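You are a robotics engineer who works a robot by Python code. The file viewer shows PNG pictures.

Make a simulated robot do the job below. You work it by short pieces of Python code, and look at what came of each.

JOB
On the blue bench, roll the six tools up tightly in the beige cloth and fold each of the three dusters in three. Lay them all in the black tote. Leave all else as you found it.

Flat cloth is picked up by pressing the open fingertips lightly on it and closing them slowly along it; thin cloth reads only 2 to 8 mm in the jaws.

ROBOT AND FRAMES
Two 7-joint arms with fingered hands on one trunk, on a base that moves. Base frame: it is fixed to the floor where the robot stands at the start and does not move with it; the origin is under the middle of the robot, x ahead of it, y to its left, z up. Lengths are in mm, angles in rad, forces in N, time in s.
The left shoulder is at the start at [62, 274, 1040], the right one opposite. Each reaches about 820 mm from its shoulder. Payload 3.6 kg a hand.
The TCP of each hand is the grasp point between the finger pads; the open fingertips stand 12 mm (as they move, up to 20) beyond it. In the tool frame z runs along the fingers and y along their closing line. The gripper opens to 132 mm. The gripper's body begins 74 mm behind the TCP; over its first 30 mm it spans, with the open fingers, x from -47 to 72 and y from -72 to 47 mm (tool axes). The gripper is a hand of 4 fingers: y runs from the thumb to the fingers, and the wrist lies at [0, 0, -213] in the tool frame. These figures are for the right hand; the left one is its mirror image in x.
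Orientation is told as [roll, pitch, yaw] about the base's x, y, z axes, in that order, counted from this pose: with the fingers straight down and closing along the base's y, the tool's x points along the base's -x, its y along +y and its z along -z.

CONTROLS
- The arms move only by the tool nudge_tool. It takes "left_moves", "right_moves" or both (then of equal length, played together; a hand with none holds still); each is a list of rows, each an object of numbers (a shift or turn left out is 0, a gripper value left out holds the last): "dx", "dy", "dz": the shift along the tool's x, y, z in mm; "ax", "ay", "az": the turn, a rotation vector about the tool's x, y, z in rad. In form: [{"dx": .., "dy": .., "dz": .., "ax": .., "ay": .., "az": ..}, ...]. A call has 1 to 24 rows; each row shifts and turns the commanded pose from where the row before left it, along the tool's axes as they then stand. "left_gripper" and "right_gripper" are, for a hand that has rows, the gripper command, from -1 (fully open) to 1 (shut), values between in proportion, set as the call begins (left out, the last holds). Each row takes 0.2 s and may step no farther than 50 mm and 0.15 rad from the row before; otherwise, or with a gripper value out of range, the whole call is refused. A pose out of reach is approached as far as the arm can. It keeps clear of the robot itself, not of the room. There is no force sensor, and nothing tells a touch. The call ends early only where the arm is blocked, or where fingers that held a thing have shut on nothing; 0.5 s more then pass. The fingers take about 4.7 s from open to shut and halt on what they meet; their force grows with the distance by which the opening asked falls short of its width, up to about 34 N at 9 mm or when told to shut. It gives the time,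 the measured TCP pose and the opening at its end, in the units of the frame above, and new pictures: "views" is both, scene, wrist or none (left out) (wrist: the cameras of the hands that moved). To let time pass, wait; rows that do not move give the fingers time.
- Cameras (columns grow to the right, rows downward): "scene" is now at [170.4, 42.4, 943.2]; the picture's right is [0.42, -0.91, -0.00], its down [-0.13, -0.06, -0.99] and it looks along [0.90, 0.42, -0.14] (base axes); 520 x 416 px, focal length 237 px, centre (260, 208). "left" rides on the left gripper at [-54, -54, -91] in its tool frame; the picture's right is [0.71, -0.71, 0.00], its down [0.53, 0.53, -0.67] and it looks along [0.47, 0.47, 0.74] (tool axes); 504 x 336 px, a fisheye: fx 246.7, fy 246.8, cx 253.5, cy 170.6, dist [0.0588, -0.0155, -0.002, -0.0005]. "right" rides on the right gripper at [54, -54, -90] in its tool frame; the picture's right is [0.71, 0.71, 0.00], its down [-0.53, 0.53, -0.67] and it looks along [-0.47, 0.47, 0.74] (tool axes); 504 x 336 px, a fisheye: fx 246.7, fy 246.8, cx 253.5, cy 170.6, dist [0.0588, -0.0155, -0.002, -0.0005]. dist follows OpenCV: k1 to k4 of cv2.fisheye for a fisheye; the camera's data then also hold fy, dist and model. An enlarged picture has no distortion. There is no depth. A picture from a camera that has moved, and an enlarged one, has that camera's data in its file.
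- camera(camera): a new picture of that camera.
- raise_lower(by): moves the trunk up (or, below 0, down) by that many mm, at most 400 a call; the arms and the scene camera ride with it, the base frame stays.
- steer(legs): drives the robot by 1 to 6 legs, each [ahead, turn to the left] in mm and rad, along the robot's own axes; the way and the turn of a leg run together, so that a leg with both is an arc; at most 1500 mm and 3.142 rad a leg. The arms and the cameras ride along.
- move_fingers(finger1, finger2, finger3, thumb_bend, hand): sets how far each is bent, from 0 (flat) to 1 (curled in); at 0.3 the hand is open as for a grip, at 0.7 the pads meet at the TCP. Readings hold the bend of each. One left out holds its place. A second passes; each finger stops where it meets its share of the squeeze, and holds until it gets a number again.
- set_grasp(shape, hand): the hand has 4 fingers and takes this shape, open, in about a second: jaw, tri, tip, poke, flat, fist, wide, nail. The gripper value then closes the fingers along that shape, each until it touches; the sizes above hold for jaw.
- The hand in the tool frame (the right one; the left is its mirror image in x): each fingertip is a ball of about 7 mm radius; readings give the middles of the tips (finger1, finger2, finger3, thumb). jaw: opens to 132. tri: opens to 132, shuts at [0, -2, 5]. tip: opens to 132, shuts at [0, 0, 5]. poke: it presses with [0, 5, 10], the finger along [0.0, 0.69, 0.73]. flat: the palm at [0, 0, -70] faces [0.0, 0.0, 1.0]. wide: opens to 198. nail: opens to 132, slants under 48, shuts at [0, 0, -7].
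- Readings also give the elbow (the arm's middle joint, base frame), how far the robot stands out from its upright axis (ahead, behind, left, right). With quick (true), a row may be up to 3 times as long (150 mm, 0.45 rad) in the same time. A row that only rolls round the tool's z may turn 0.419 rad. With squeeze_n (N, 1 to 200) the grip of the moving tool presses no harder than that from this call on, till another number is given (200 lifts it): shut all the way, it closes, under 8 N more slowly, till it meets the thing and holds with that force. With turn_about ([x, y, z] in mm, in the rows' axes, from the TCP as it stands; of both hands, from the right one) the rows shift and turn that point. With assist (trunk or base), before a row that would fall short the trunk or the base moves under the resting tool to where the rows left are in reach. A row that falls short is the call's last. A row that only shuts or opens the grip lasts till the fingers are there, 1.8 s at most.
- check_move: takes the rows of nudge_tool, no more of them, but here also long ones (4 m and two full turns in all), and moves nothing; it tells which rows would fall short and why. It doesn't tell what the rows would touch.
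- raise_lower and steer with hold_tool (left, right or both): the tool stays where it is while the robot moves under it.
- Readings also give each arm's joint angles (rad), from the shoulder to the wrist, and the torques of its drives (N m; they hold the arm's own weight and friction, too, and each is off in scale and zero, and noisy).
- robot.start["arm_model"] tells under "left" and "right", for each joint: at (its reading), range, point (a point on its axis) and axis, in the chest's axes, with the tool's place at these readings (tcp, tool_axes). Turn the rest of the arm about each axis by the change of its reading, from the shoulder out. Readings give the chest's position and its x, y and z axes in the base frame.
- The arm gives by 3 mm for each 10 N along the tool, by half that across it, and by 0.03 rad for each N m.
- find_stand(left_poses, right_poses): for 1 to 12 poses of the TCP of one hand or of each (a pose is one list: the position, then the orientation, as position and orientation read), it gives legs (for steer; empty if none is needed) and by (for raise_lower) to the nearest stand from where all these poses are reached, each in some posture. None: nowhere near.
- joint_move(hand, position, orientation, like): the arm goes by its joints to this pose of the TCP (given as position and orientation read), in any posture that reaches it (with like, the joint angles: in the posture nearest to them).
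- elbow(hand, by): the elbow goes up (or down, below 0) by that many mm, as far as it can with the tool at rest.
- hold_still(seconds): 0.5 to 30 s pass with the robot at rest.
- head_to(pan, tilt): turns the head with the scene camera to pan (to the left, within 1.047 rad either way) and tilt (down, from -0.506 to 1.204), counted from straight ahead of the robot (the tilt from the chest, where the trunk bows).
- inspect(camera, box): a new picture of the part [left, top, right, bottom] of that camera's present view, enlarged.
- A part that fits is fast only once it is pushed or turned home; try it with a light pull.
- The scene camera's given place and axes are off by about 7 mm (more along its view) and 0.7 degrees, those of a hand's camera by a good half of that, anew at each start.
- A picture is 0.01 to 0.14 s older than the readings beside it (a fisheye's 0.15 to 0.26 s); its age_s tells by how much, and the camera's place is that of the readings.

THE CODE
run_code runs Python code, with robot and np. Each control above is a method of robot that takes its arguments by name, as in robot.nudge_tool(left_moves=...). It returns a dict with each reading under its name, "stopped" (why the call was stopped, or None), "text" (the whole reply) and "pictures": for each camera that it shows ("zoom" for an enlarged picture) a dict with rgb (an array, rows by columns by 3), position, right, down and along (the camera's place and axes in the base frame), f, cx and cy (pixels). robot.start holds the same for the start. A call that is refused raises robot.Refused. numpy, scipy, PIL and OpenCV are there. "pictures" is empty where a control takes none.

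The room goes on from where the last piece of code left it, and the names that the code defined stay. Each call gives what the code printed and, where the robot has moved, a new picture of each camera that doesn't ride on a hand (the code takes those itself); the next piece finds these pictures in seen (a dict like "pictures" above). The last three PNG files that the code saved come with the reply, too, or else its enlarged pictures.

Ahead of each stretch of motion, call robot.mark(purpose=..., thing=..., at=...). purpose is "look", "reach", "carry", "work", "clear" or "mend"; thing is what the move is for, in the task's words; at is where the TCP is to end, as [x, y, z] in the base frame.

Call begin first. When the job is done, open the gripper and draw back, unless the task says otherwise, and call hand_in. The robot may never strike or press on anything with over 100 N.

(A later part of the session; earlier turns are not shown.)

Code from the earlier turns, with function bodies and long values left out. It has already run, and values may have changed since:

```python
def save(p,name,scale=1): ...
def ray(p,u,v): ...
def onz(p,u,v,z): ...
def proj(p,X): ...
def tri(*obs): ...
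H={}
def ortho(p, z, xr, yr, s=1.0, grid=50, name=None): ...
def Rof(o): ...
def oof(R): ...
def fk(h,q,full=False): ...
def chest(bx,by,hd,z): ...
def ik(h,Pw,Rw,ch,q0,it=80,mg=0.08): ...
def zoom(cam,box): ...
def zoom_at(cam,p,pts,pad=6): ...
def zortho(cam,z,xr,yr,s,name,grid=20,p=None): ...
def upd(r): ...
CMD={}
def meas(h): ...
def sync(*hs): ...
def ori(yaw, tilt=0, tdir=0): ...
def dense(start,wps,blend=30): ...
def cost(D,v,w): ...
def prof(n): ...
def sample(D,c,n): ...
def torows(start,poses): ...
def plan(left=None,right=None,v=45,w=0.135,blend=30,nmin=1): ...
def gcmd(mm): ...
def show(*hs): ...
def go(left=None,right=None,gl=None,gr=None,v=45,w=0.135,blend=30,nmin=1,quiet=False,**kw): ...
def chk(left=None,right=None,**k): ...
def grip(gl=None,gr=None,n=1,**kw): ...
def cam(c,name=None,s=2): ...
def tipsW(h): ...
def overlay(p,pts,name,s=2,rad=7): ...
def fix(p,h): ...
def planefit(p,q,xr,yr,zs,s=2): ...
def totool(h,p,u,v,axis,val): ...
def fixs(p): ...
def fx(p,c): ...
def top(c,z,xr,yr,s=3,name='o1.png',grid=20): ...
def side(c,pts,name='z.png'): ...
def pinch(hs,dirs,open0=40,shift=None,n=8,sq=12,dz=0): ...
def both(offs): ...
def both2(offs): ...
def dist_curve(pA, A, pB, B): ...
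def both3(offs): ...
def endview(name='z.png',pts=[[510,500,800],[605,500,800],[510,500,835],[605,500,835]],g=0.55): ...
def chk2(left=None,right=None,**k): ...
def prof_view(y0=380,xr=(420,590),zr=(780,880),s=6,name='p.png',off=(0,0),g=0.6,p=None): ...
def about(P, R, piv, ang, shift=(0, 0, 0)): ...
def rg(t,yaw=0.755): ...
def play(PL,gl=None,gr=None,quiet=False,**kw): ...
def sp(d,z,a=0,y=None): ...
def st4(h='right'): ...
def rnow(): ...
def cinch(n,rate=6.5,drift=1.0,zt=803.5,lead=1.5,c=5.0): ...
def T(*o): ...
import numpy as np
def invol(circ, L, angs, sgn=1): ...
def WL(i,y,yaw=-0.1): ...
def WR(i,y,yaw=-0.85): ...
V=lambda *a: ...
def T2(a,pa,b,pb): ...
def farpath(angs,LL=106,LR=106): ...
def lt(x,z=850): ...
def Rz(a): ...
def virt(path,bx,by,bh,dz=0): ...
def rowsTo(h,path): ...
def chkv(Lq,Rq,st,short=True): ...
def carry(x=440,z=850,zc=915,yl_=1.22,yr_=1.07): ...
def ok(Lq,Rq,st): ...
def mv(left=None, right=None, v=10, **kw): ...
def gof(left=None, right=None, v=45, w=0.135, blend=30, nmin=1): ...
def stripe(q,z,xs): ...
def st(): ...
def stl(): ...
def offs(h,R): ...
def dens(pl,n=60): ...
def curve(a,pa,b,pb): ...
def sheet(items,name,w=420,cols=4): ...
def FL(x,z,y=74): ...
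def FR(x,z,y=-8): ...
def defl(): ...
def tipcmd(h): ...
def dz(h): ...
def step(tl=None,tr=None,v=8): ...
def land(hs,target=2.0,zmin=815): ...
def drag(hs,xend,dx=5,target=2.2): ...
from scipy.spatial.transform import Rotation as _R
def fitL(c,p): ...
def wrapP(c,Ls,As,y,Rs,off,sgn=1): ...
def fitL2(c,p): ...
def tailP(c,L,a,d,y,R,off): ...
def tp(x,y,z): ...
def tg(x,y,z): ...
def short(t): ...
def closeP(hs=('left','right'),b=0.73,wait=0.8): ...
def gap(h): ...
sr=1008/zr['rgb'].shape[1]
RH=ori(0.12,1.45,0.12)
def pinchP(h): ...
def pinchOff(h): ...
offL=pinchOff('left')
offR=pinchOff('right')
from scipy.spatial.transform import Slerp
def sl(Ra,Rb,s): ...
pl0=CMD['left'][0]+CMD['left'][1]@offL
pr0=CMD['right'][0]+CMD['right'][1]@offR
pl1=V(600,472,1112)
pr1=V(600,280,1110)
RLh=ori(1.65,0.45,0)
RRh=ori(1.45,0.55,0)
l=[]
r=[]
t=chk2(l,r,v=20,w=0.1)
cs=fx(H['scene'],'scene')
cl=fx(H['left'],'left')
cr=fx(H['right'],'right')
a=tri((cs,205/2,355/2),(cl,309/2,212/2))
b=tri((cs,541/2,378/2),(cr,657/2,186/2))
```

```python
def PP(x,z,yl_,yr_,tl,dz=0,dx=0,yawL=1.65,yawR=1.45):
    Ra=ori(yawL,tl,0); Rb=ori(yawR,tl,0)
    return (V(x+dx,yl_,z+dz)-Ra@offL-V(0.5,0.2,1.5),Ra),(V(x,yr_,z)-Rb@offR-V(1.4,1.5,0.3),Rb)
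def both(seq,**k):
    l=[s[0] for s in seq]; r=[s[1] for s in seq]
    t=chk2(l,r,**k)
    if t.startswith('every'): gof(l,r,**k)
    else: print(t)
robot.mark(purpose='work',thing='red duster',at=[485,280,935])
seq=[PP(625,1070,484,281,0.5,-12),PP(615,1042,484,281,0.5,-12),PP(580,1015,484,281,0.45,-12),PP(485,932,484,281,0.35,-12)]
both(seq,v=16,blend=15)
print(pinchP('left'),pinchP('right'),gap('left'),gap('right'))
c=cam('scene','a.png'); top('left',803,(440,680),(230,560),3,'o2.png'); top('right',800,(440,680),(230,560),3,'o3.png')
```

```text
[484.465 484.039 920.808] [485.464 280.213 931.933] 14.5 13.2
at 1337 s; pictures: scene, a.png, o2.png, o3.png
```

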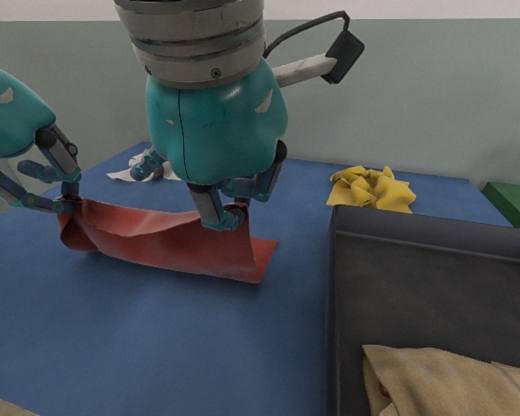

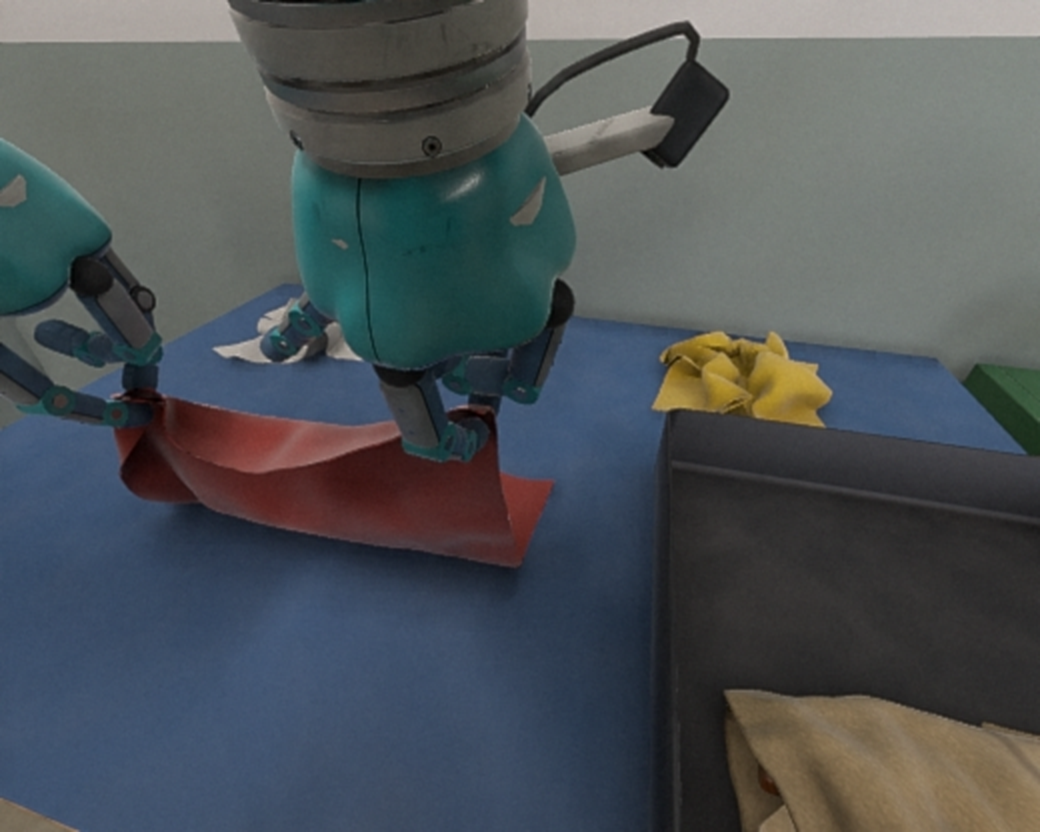

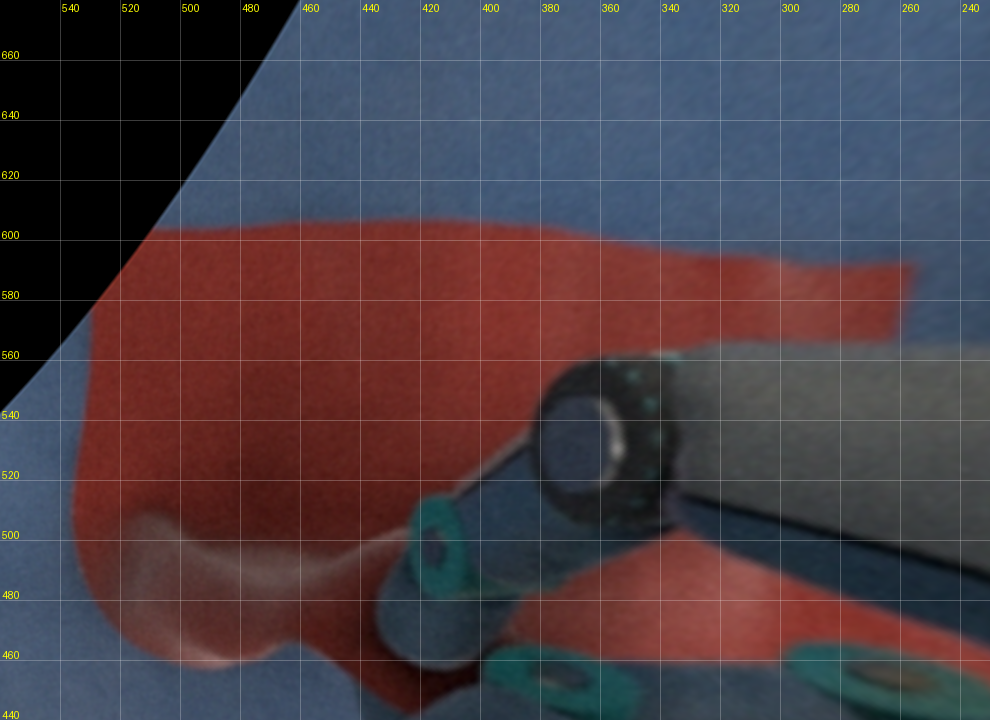

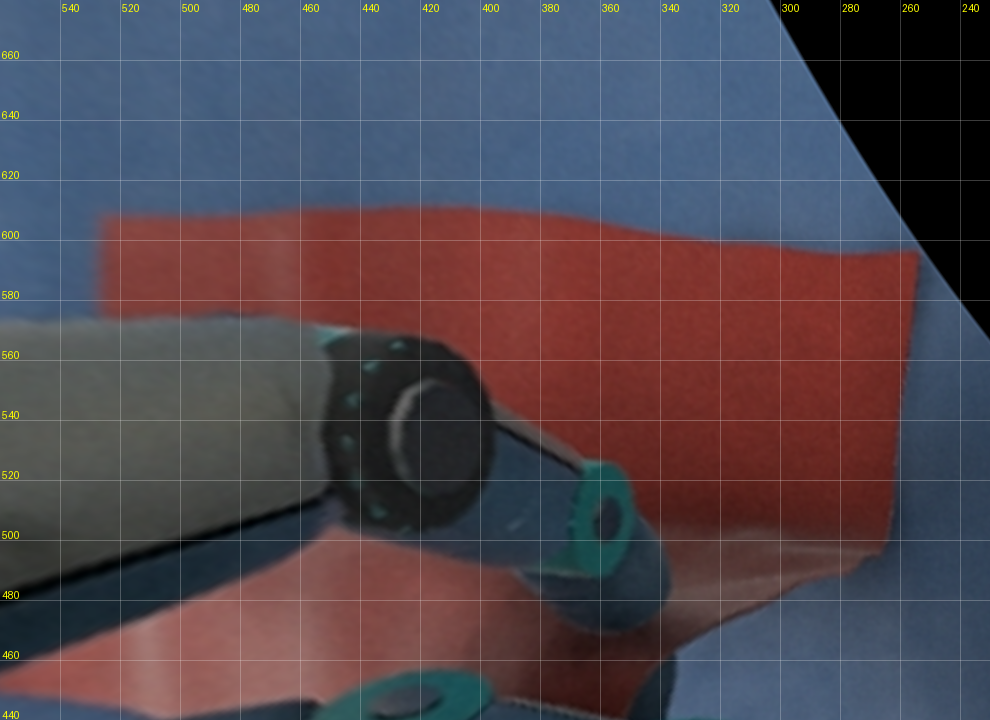

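```python
robot.mark(purpose='work',thing='red duster',at=[634,274,866])
seq=[PP(530,933,489,276,0.4,-9,3),PP(590,908,491,274,0.45,-6,4),PP(634,866,491,274,0.5,-3,5)]
both(seq,v=14,blend=20)
print(pinchP('left'),pinchP('right'),gap('left'),gap('right'))
c=cam('scene','a.png'); top('scene',806,(440,700),(220,560),3,'o1.png')
```

```text
[638.761 491.025 863.462] [634.747 273.495 865.791] 14.5 13.2
at 1341 s; pictures: scene, a.png, o1.png
```

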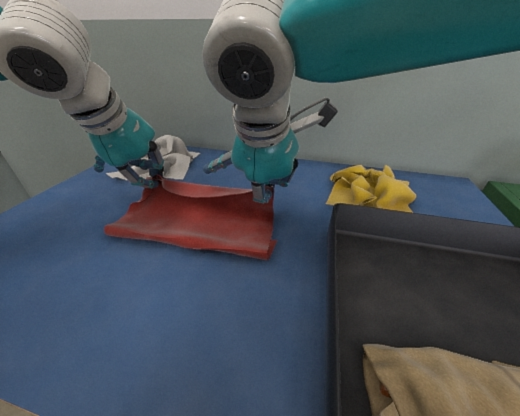

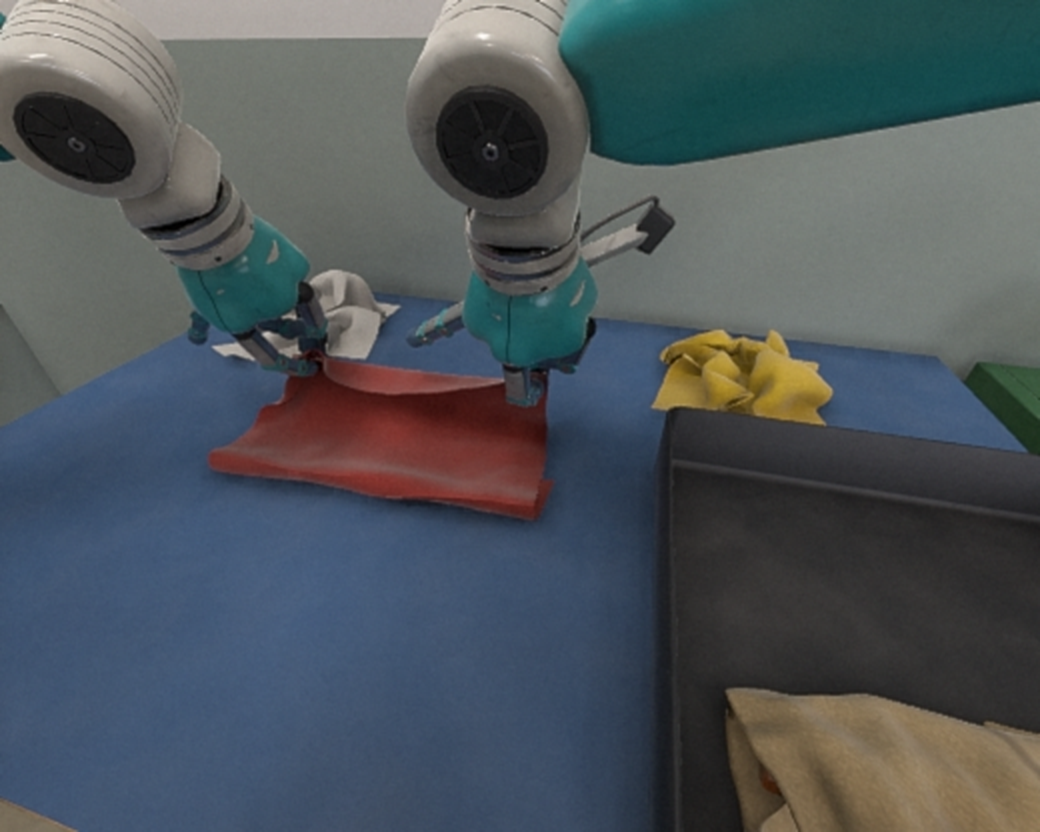

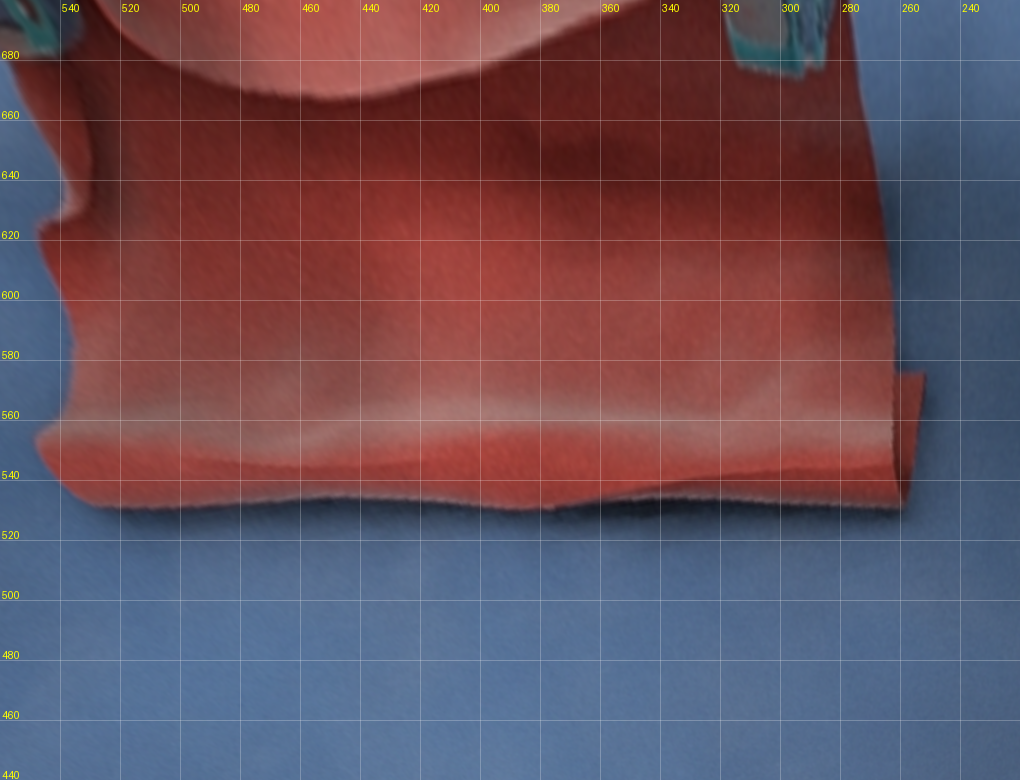

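```python
zs=side('scene',[V(520,230,800),V(660,320,800),V(520,320,870),V(660,230,870)],'z1.png')
zr=side('right',[V(520,230,800),V(660,320,800),V(520,320,870),V(660,230,870)],'z2.png')
zl=side('left',[V(520,460,800),V(660,550,800),V(520,550,870),V(660,460,870)],'z3.png')
```

```text
at 1341 s; pictures: z1.png, z2.png, z3.png
```

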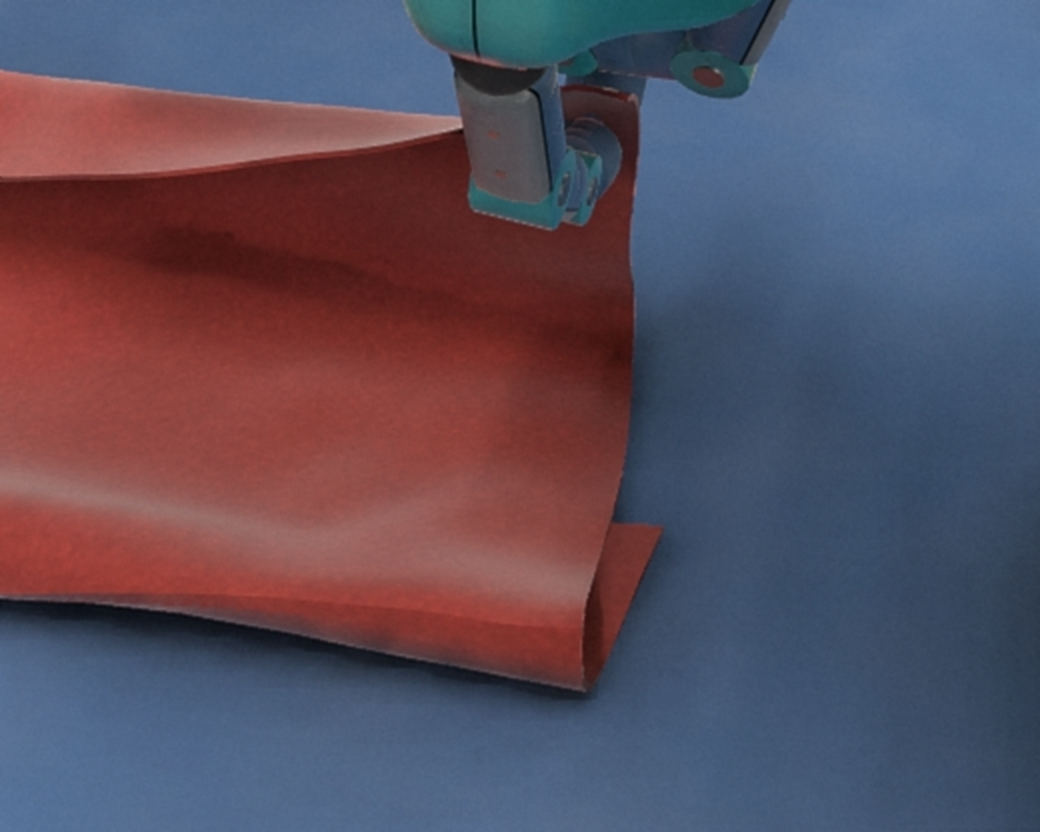

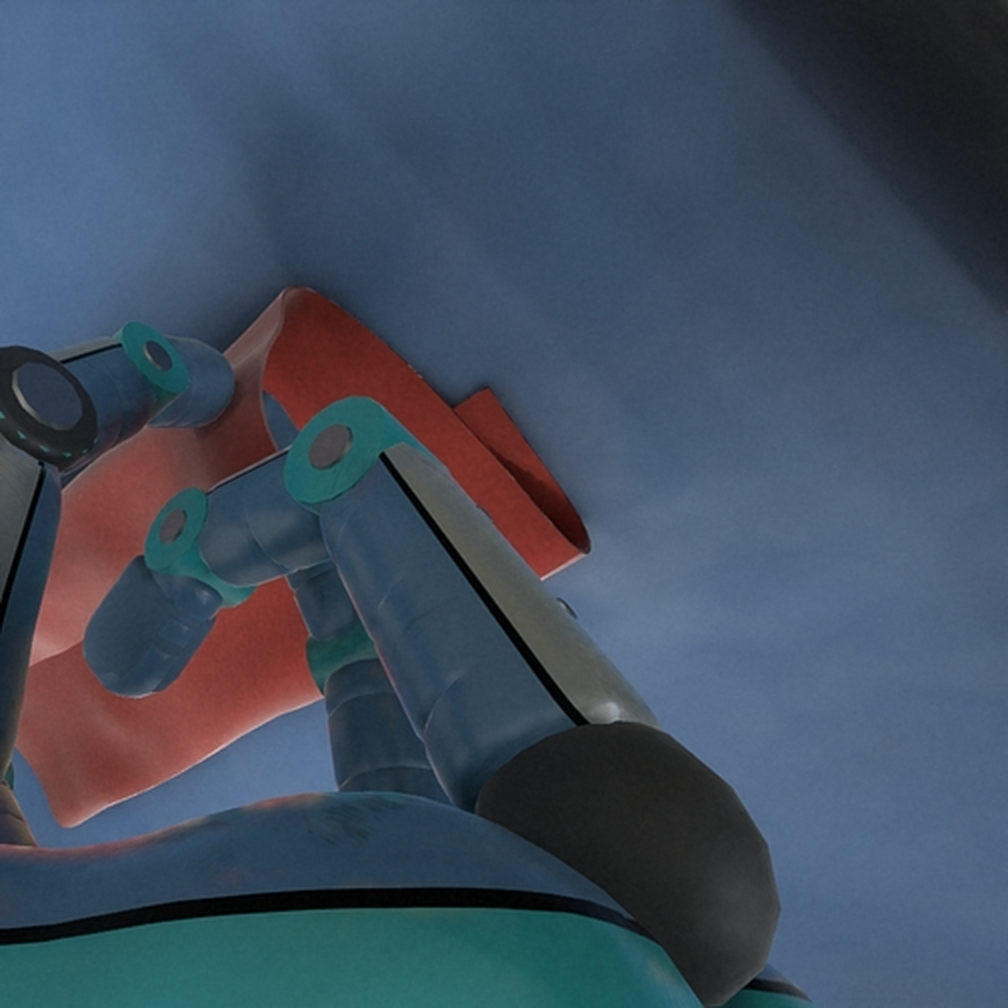

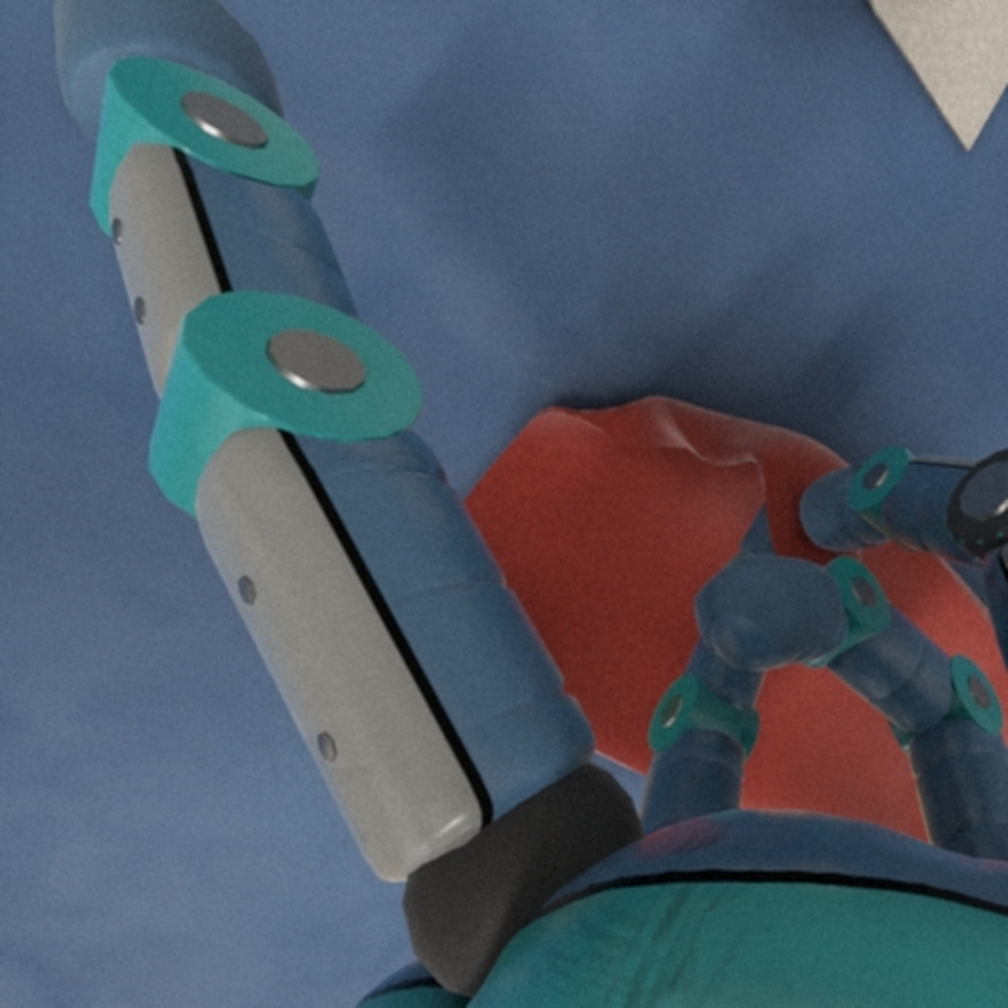

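```python
print('corner',T2(zs,(663,528),zr,(489,388)))
E=[(489,388),(530,445),(570,500),(586,528),(590,548),(583,553),(560,535),(500,470),(455,408),(400,355),(340,308),(300,288),(284,293),(280,325),(266,355),(262,400),(272,440)]
curve(zs,[(630,595),(600,675),(587,690),(582,650),(586,600),(610,523),(625,450),(634,380),(634,290),(632,230),(637,110)],zr,E)
print('fold right cam', [onz(zr,590/sr,548/sr,z).round(0) for z in (803,806,809)])
```

```text
corner (array([589. , 251.8, 793.3]), [1.1, 1.1])
(630, 595) [549.5 254.  812.7] [0.2, 0.2] [587. 531.]
(600, 675) [540.5 257.9 799.9] [0.0, 0.0] [588. 540.]
(587, 690) [537.6 259.8 798.6] [0.0, 0.0] [589. 549.]
(582, 650) [544.5 262.  801.5] [0.1, 0.1] [566. 540.]
(586, 600) [602.  270.8 756. ] [0.0, 0.0] [413. 368.]
(610, 523) [610.2 267.1 772.8] [0.1, 0.1] [399. 354.]
(625, 450) [622.7 266.  783.9] [0.1, 0.1] [369. 331.]
(634, 380) [636.6 266.4 793.2] [0.2, 0.2] [330. 303.]
(634, 290) [646.2 268.3 811.4] [0.5, 0.5] [286. 292.]
(632, 230) [639.4 268.7 832.6] [0.1, 0.1] [278. 329.]
(637, 110) [629.3 267.5 869.2] [0.1, 0.1] [263. 403.]
fold right cam [array([540., 258., 803.]), array([542., 258., 806.]), array([543., 257., 809.])]
at 1341 s; pictures: none, as the robot has not moved
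```

```python
robot.mark(purpose='mend',thing='red duster',at=[585,274,862])
zb=800
seq=[PP(585,zb+112,491,274,0.42,-5,7),PP(532,zb+168,491,274,0.35,-6,10),PP(512,zb+160,491,274,0.35,-6,11),PP(497,zb+143,491,274,0.35,-6,11)]
both(seq,v=14,blend=8)
print(pinchP('left'),pinchP('right'))
top('left',803,(440,680),(230,560),3,'o2.png'); top('right',800,(440,680),(230,560),3,'o3.png'); c=cam('scene','a.png')
```

```text
[507.279 491.467 937.292] [497.847 273.59  942.429]
at 1345 s; pictures: scene, o2.png, o3.png, a.png
```

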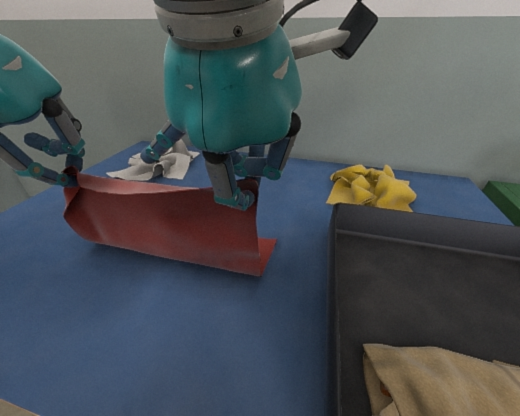

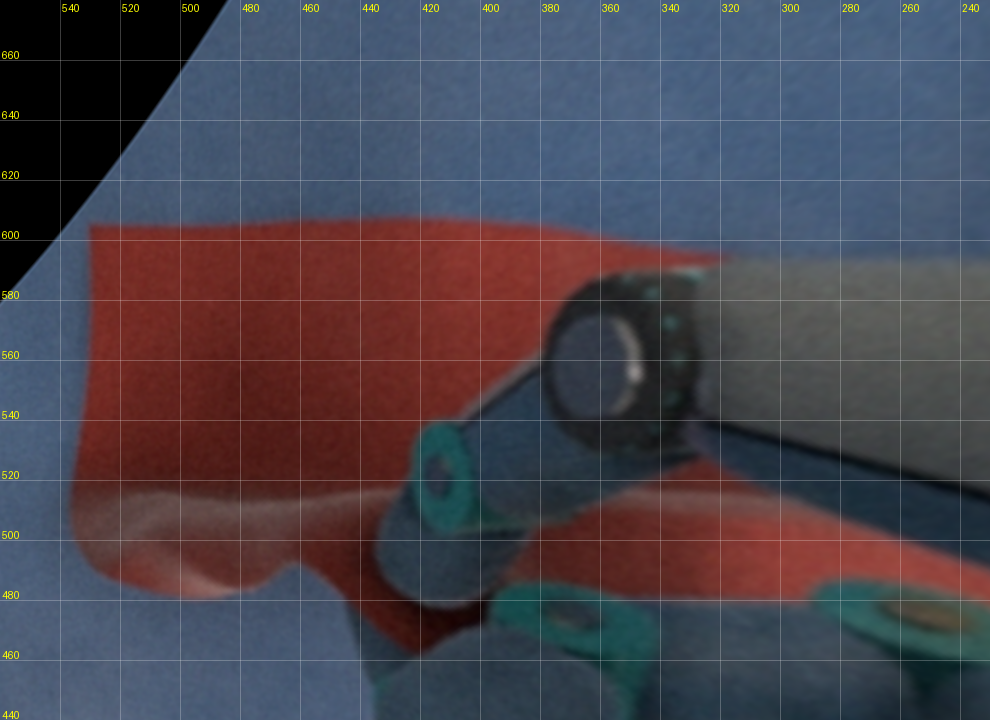

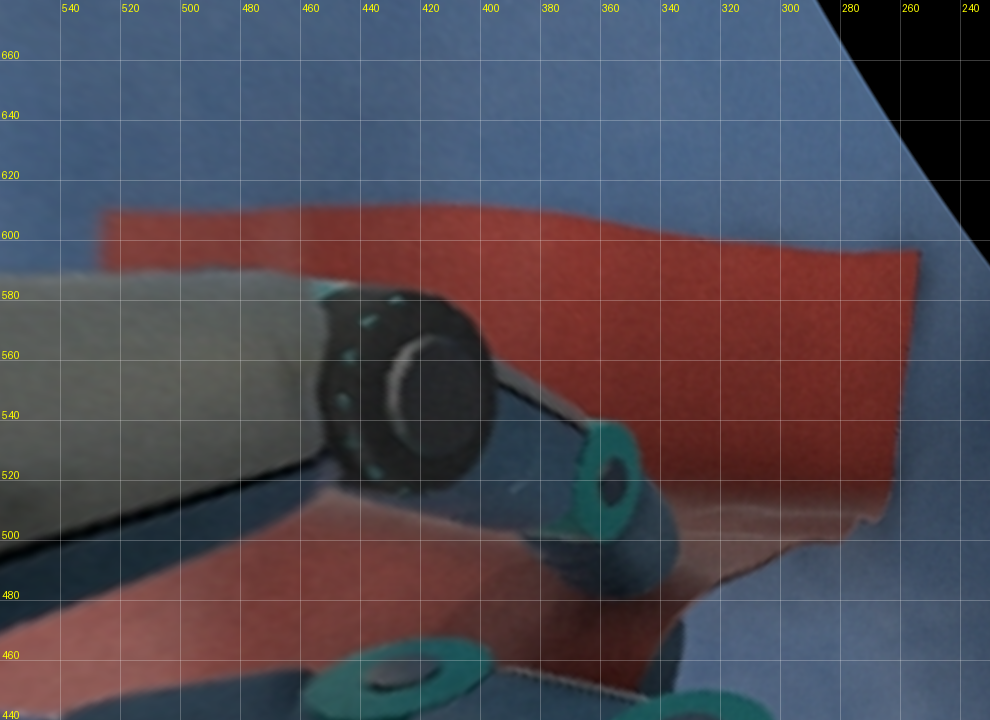

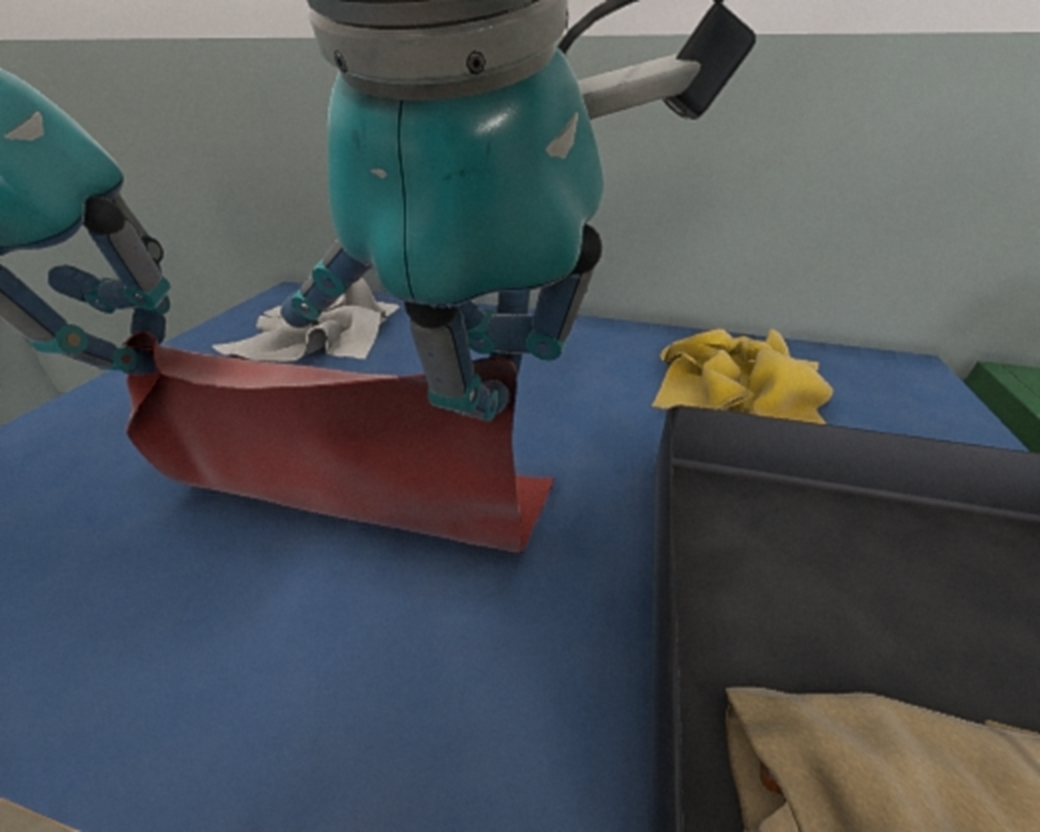

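```python
robot.mark(purpose='work',thing='red duster',at=[588,274,858])
seq=[PP(515,zb+130,491,274,0.35,-6,11),PP(588,zb+58,491,274,0.35,-6,11)]
both(seq,v=14,blend=8)
print(pinchP('left'),pinchP('right'))
top('scene',803,(470,660),(220,560),3,'o1.png')
zr=side('right',[V(500,230,800),V(630,320,800),V(500,320,860),V(630,230,860)],'z2.png')
print('ok')
```

```text
[598.469 491.056 853.002] [589.169 273.273 858.236]
ok
at 1348 s; pictures: scene, o1.png, z2.png
```

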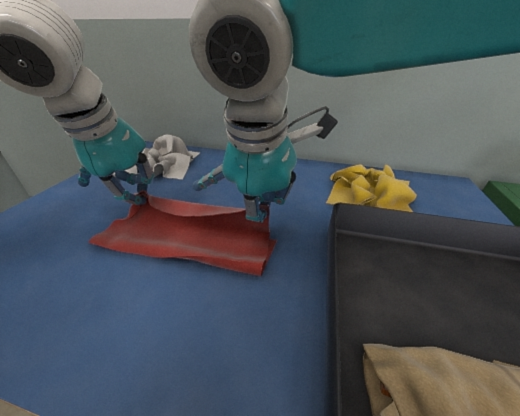

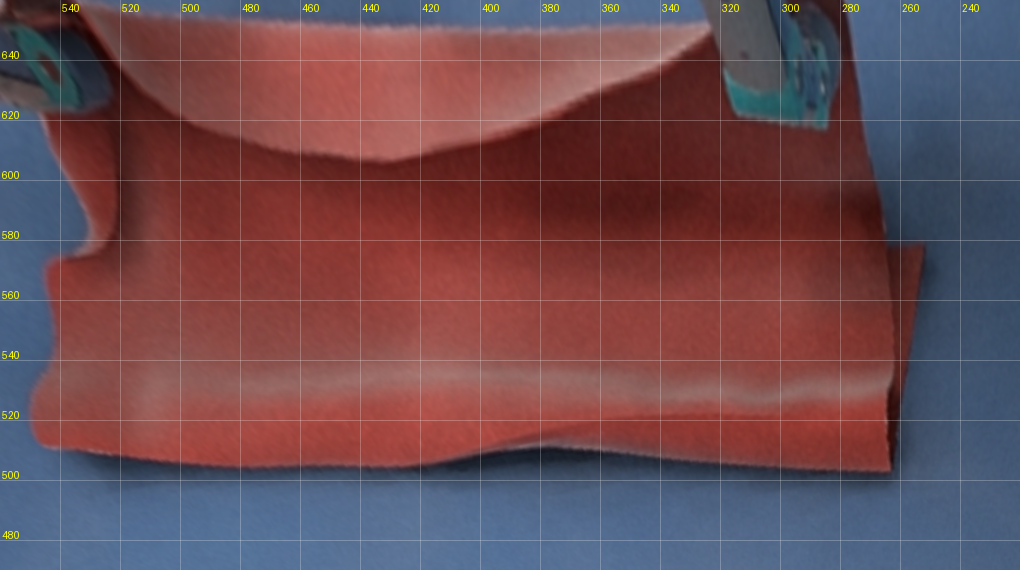

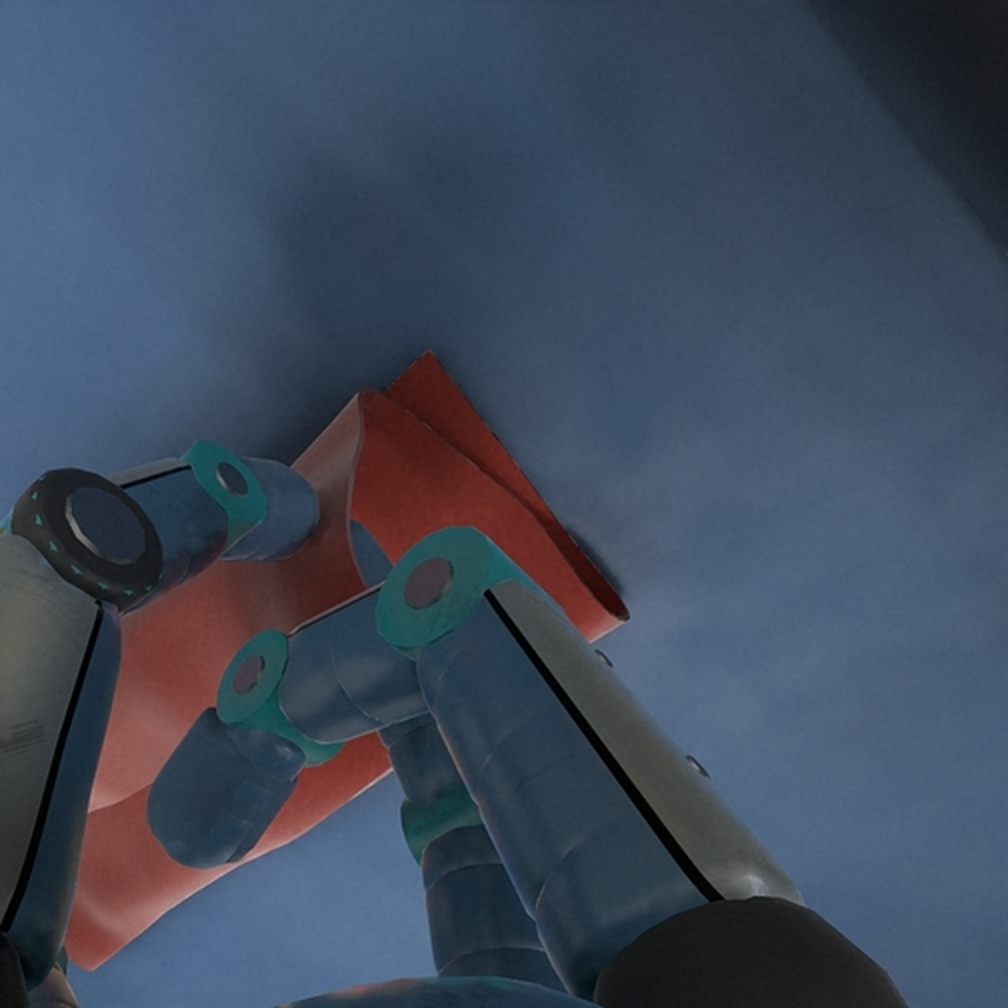

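```python
robot.mark(purpose='work',thing='red duster',at=[546,274,826])
seq=[PP(574,zb+48,491,274,0.38,-4,10),PP(556,zb+34,491,274,0.4,-2,9),PP(545,zb+27,491,274,0.4,1,8)]
both(seq,v=10,blend=8)
print(pinchP('left'),pinchP('right')); stl(); st()
zs=side('scene',[V(490,230,800),V(620,560,800),V(490,560,850),V(620,230,850)],'z1.png')
top('left',812,(470,660),(220,560),3,'o2.png'); top('right',808,(470,660),(220,560),3,'o3.png')
```

```text
[553.028 491.457 828.862] [546.08  273.582 827.303]
L cmd [557.5 491.2 832.3] err [0.6 0.7 2.3] [0.01, 0.65, 1.0, 0.75] [[549.0, 491.0, 823.0], [557.0, 492.0, 835.0]]
cmd [542.2 272.4 830.9] err [2.3 1.4 1. ] [1.0, 0.7, 0.0, 0.71] [[540.0, 274.0, 824.0], [552.0, 273.0, 830.0]]
at 1350 s; pictures: scene, z1.png, o2.png, o3.png
```

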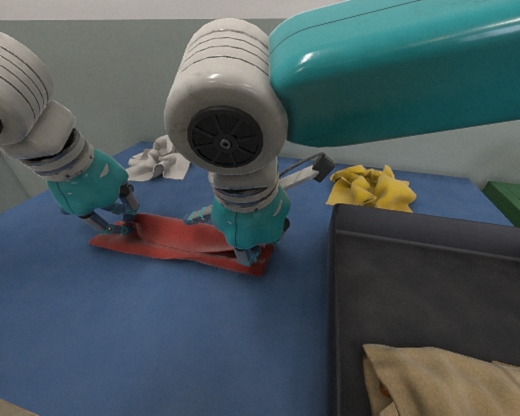

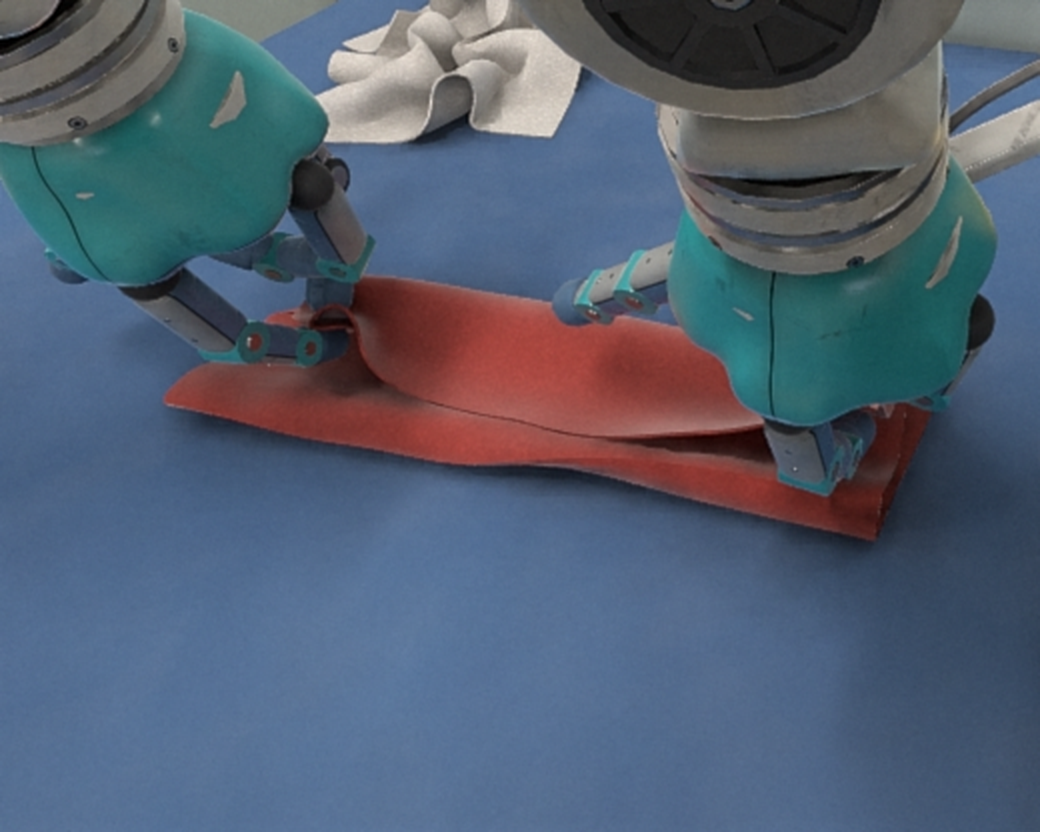

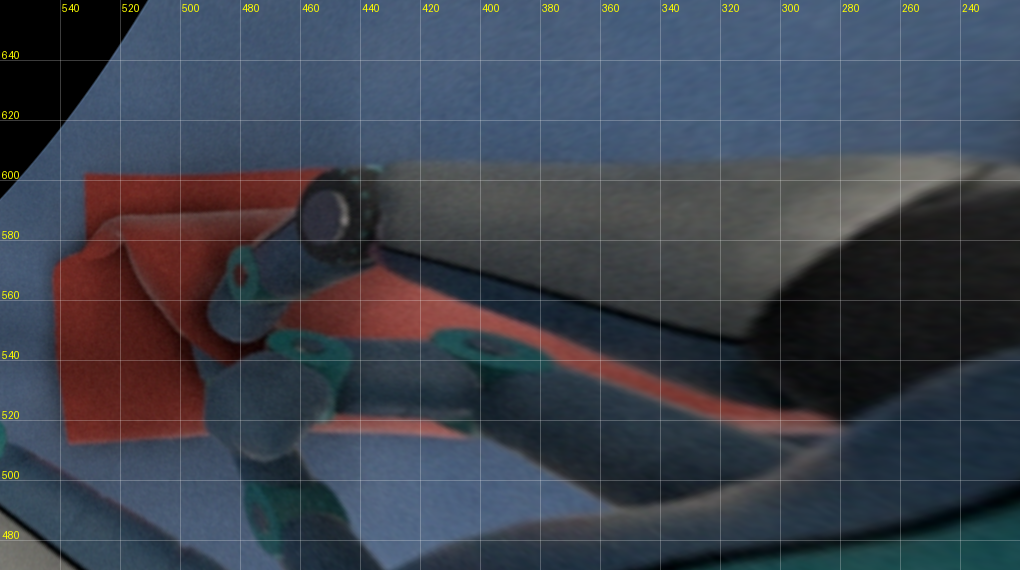

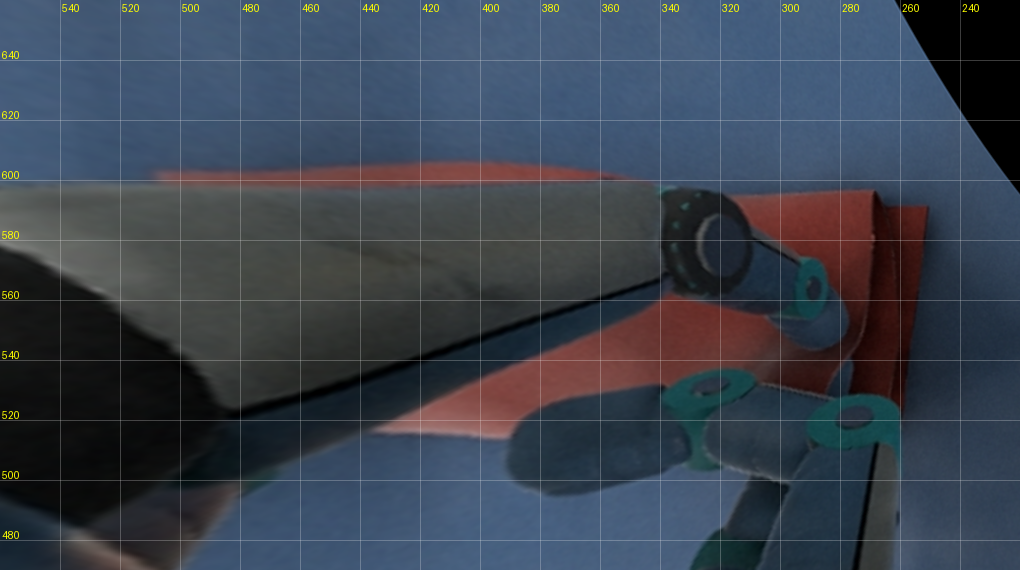

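```python
robot.mark(purpose='clear',thing='red duster',at=[520,300,865])
gof([(CMD['left'][0]+V(4,3,9),CMD['left'][1])],None,v=10)
upd(robot.move_fingers(finger2=0.55,thumb_bend=0.6,hand='left')); upd(robot.move_fingers(finger2=0.55,thumb_bend=0.58,hand='right'))
upd(robot.hold_still(seconds=0.8))
PL_=CMD['left'][0].copy(); PR_=CMD['right'][0].copy()
l=[(PL_+V(-18,6,3),ori(1.6,0.3,0)),(V(530,485,872),ori(1.3,0.1,0))]
r=[(PR_+V(-18,0,4),ori(1.42,0.3,0)),(V(522,300,868),ori(1.3,0.1,0))]
t=chk2(l,r); print(t)
if t.startswith('every'): gof(l,r,v=12,blend=6)
zs=side('scene',[V(490,230,800),V(620,560,800),V(490,560,850),V(620,230,850)],'z1.png')
top('left',812,(470,660),(400,560),5,'o2.png'); top('right',808,(470,660),(220,380),5,'o3.png')
```

```text
every row is in reach
at 1357 s; pictures: scene, z1.png, o2.png, o3.png
```

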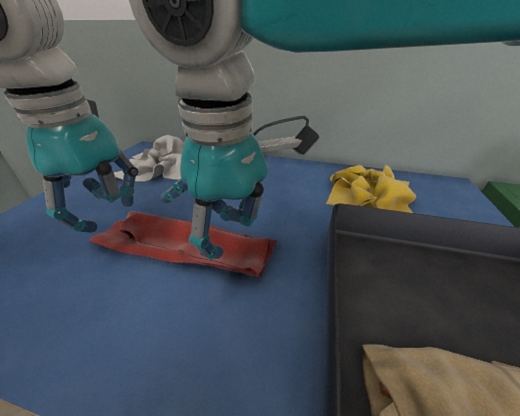

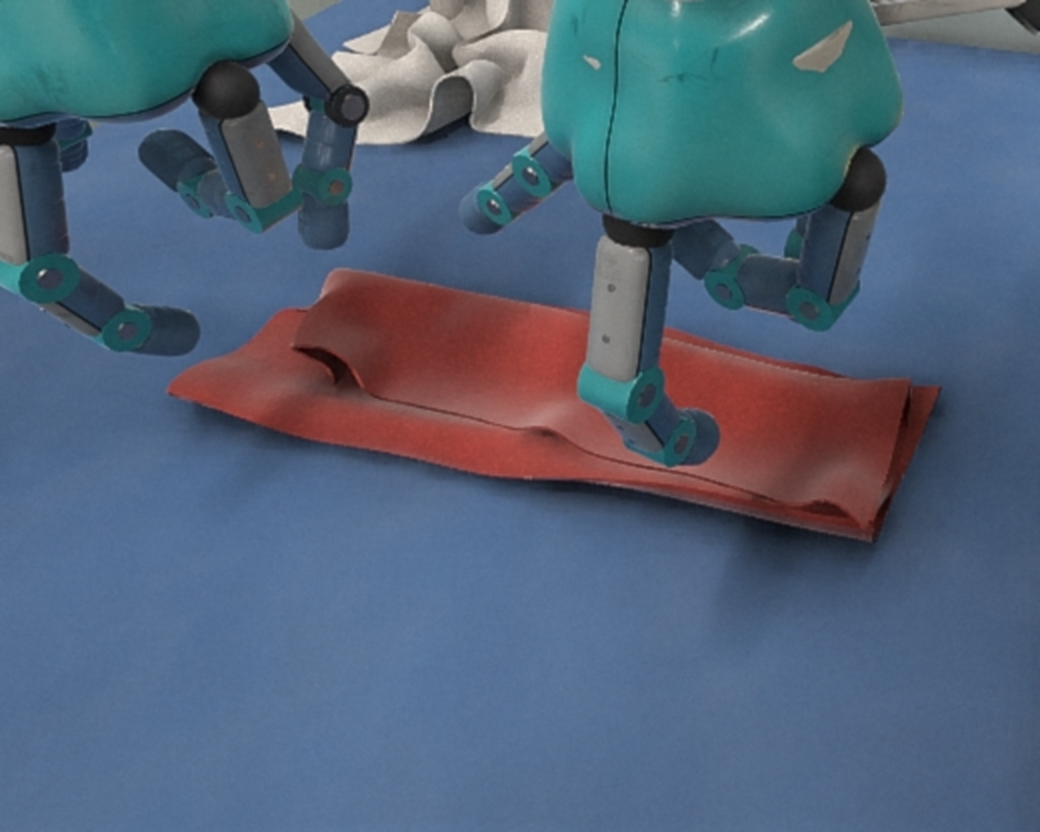

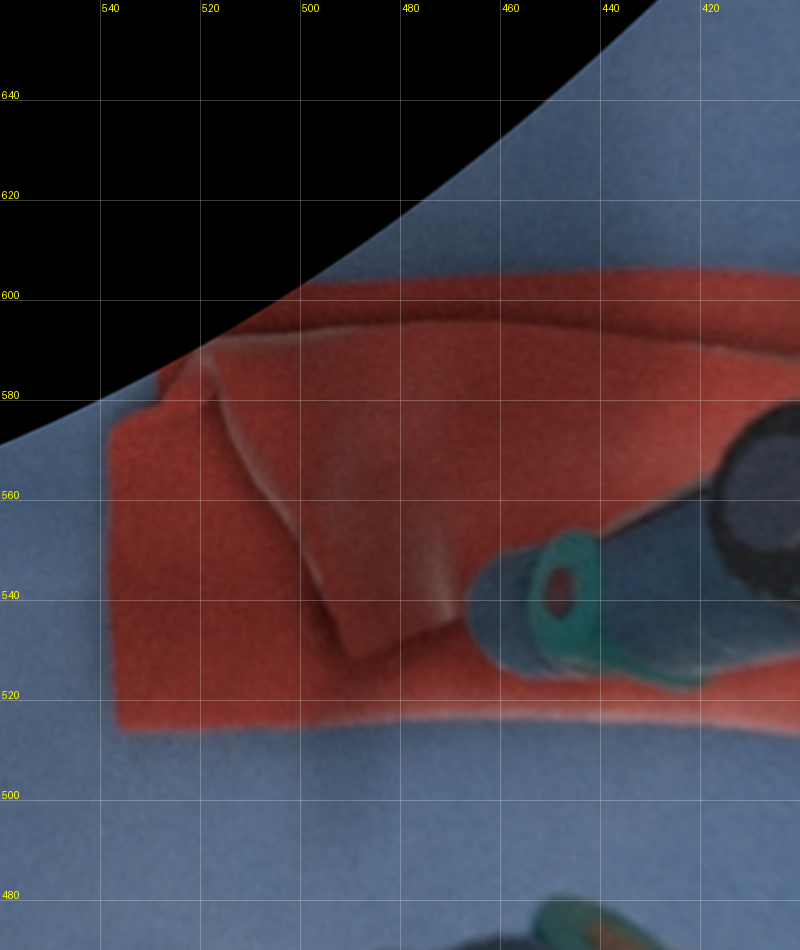

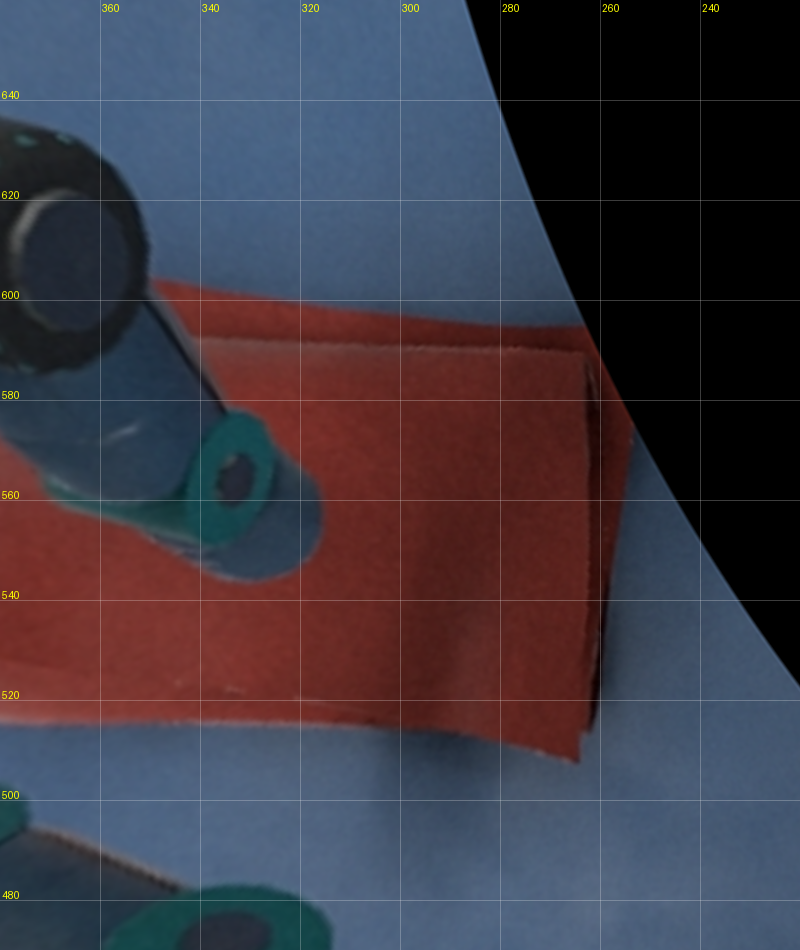

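```python
zs=side('scene',[V(510,440,800),V(600,545,800),V(510,545,830),V(600,440,830)],'z1.png')
zl=side('left',[V(510,440,800),V(600,545,800),V(510,545,830),V(600,440,830)],'z2.png')
zr=side('right',[V(510,440,800),V(600,545,800),V(510,545,830),V(600,440,830)],'z3.png')
```

```text
at 1357 s; pictures: z1.png, z2.png, z3.png
```

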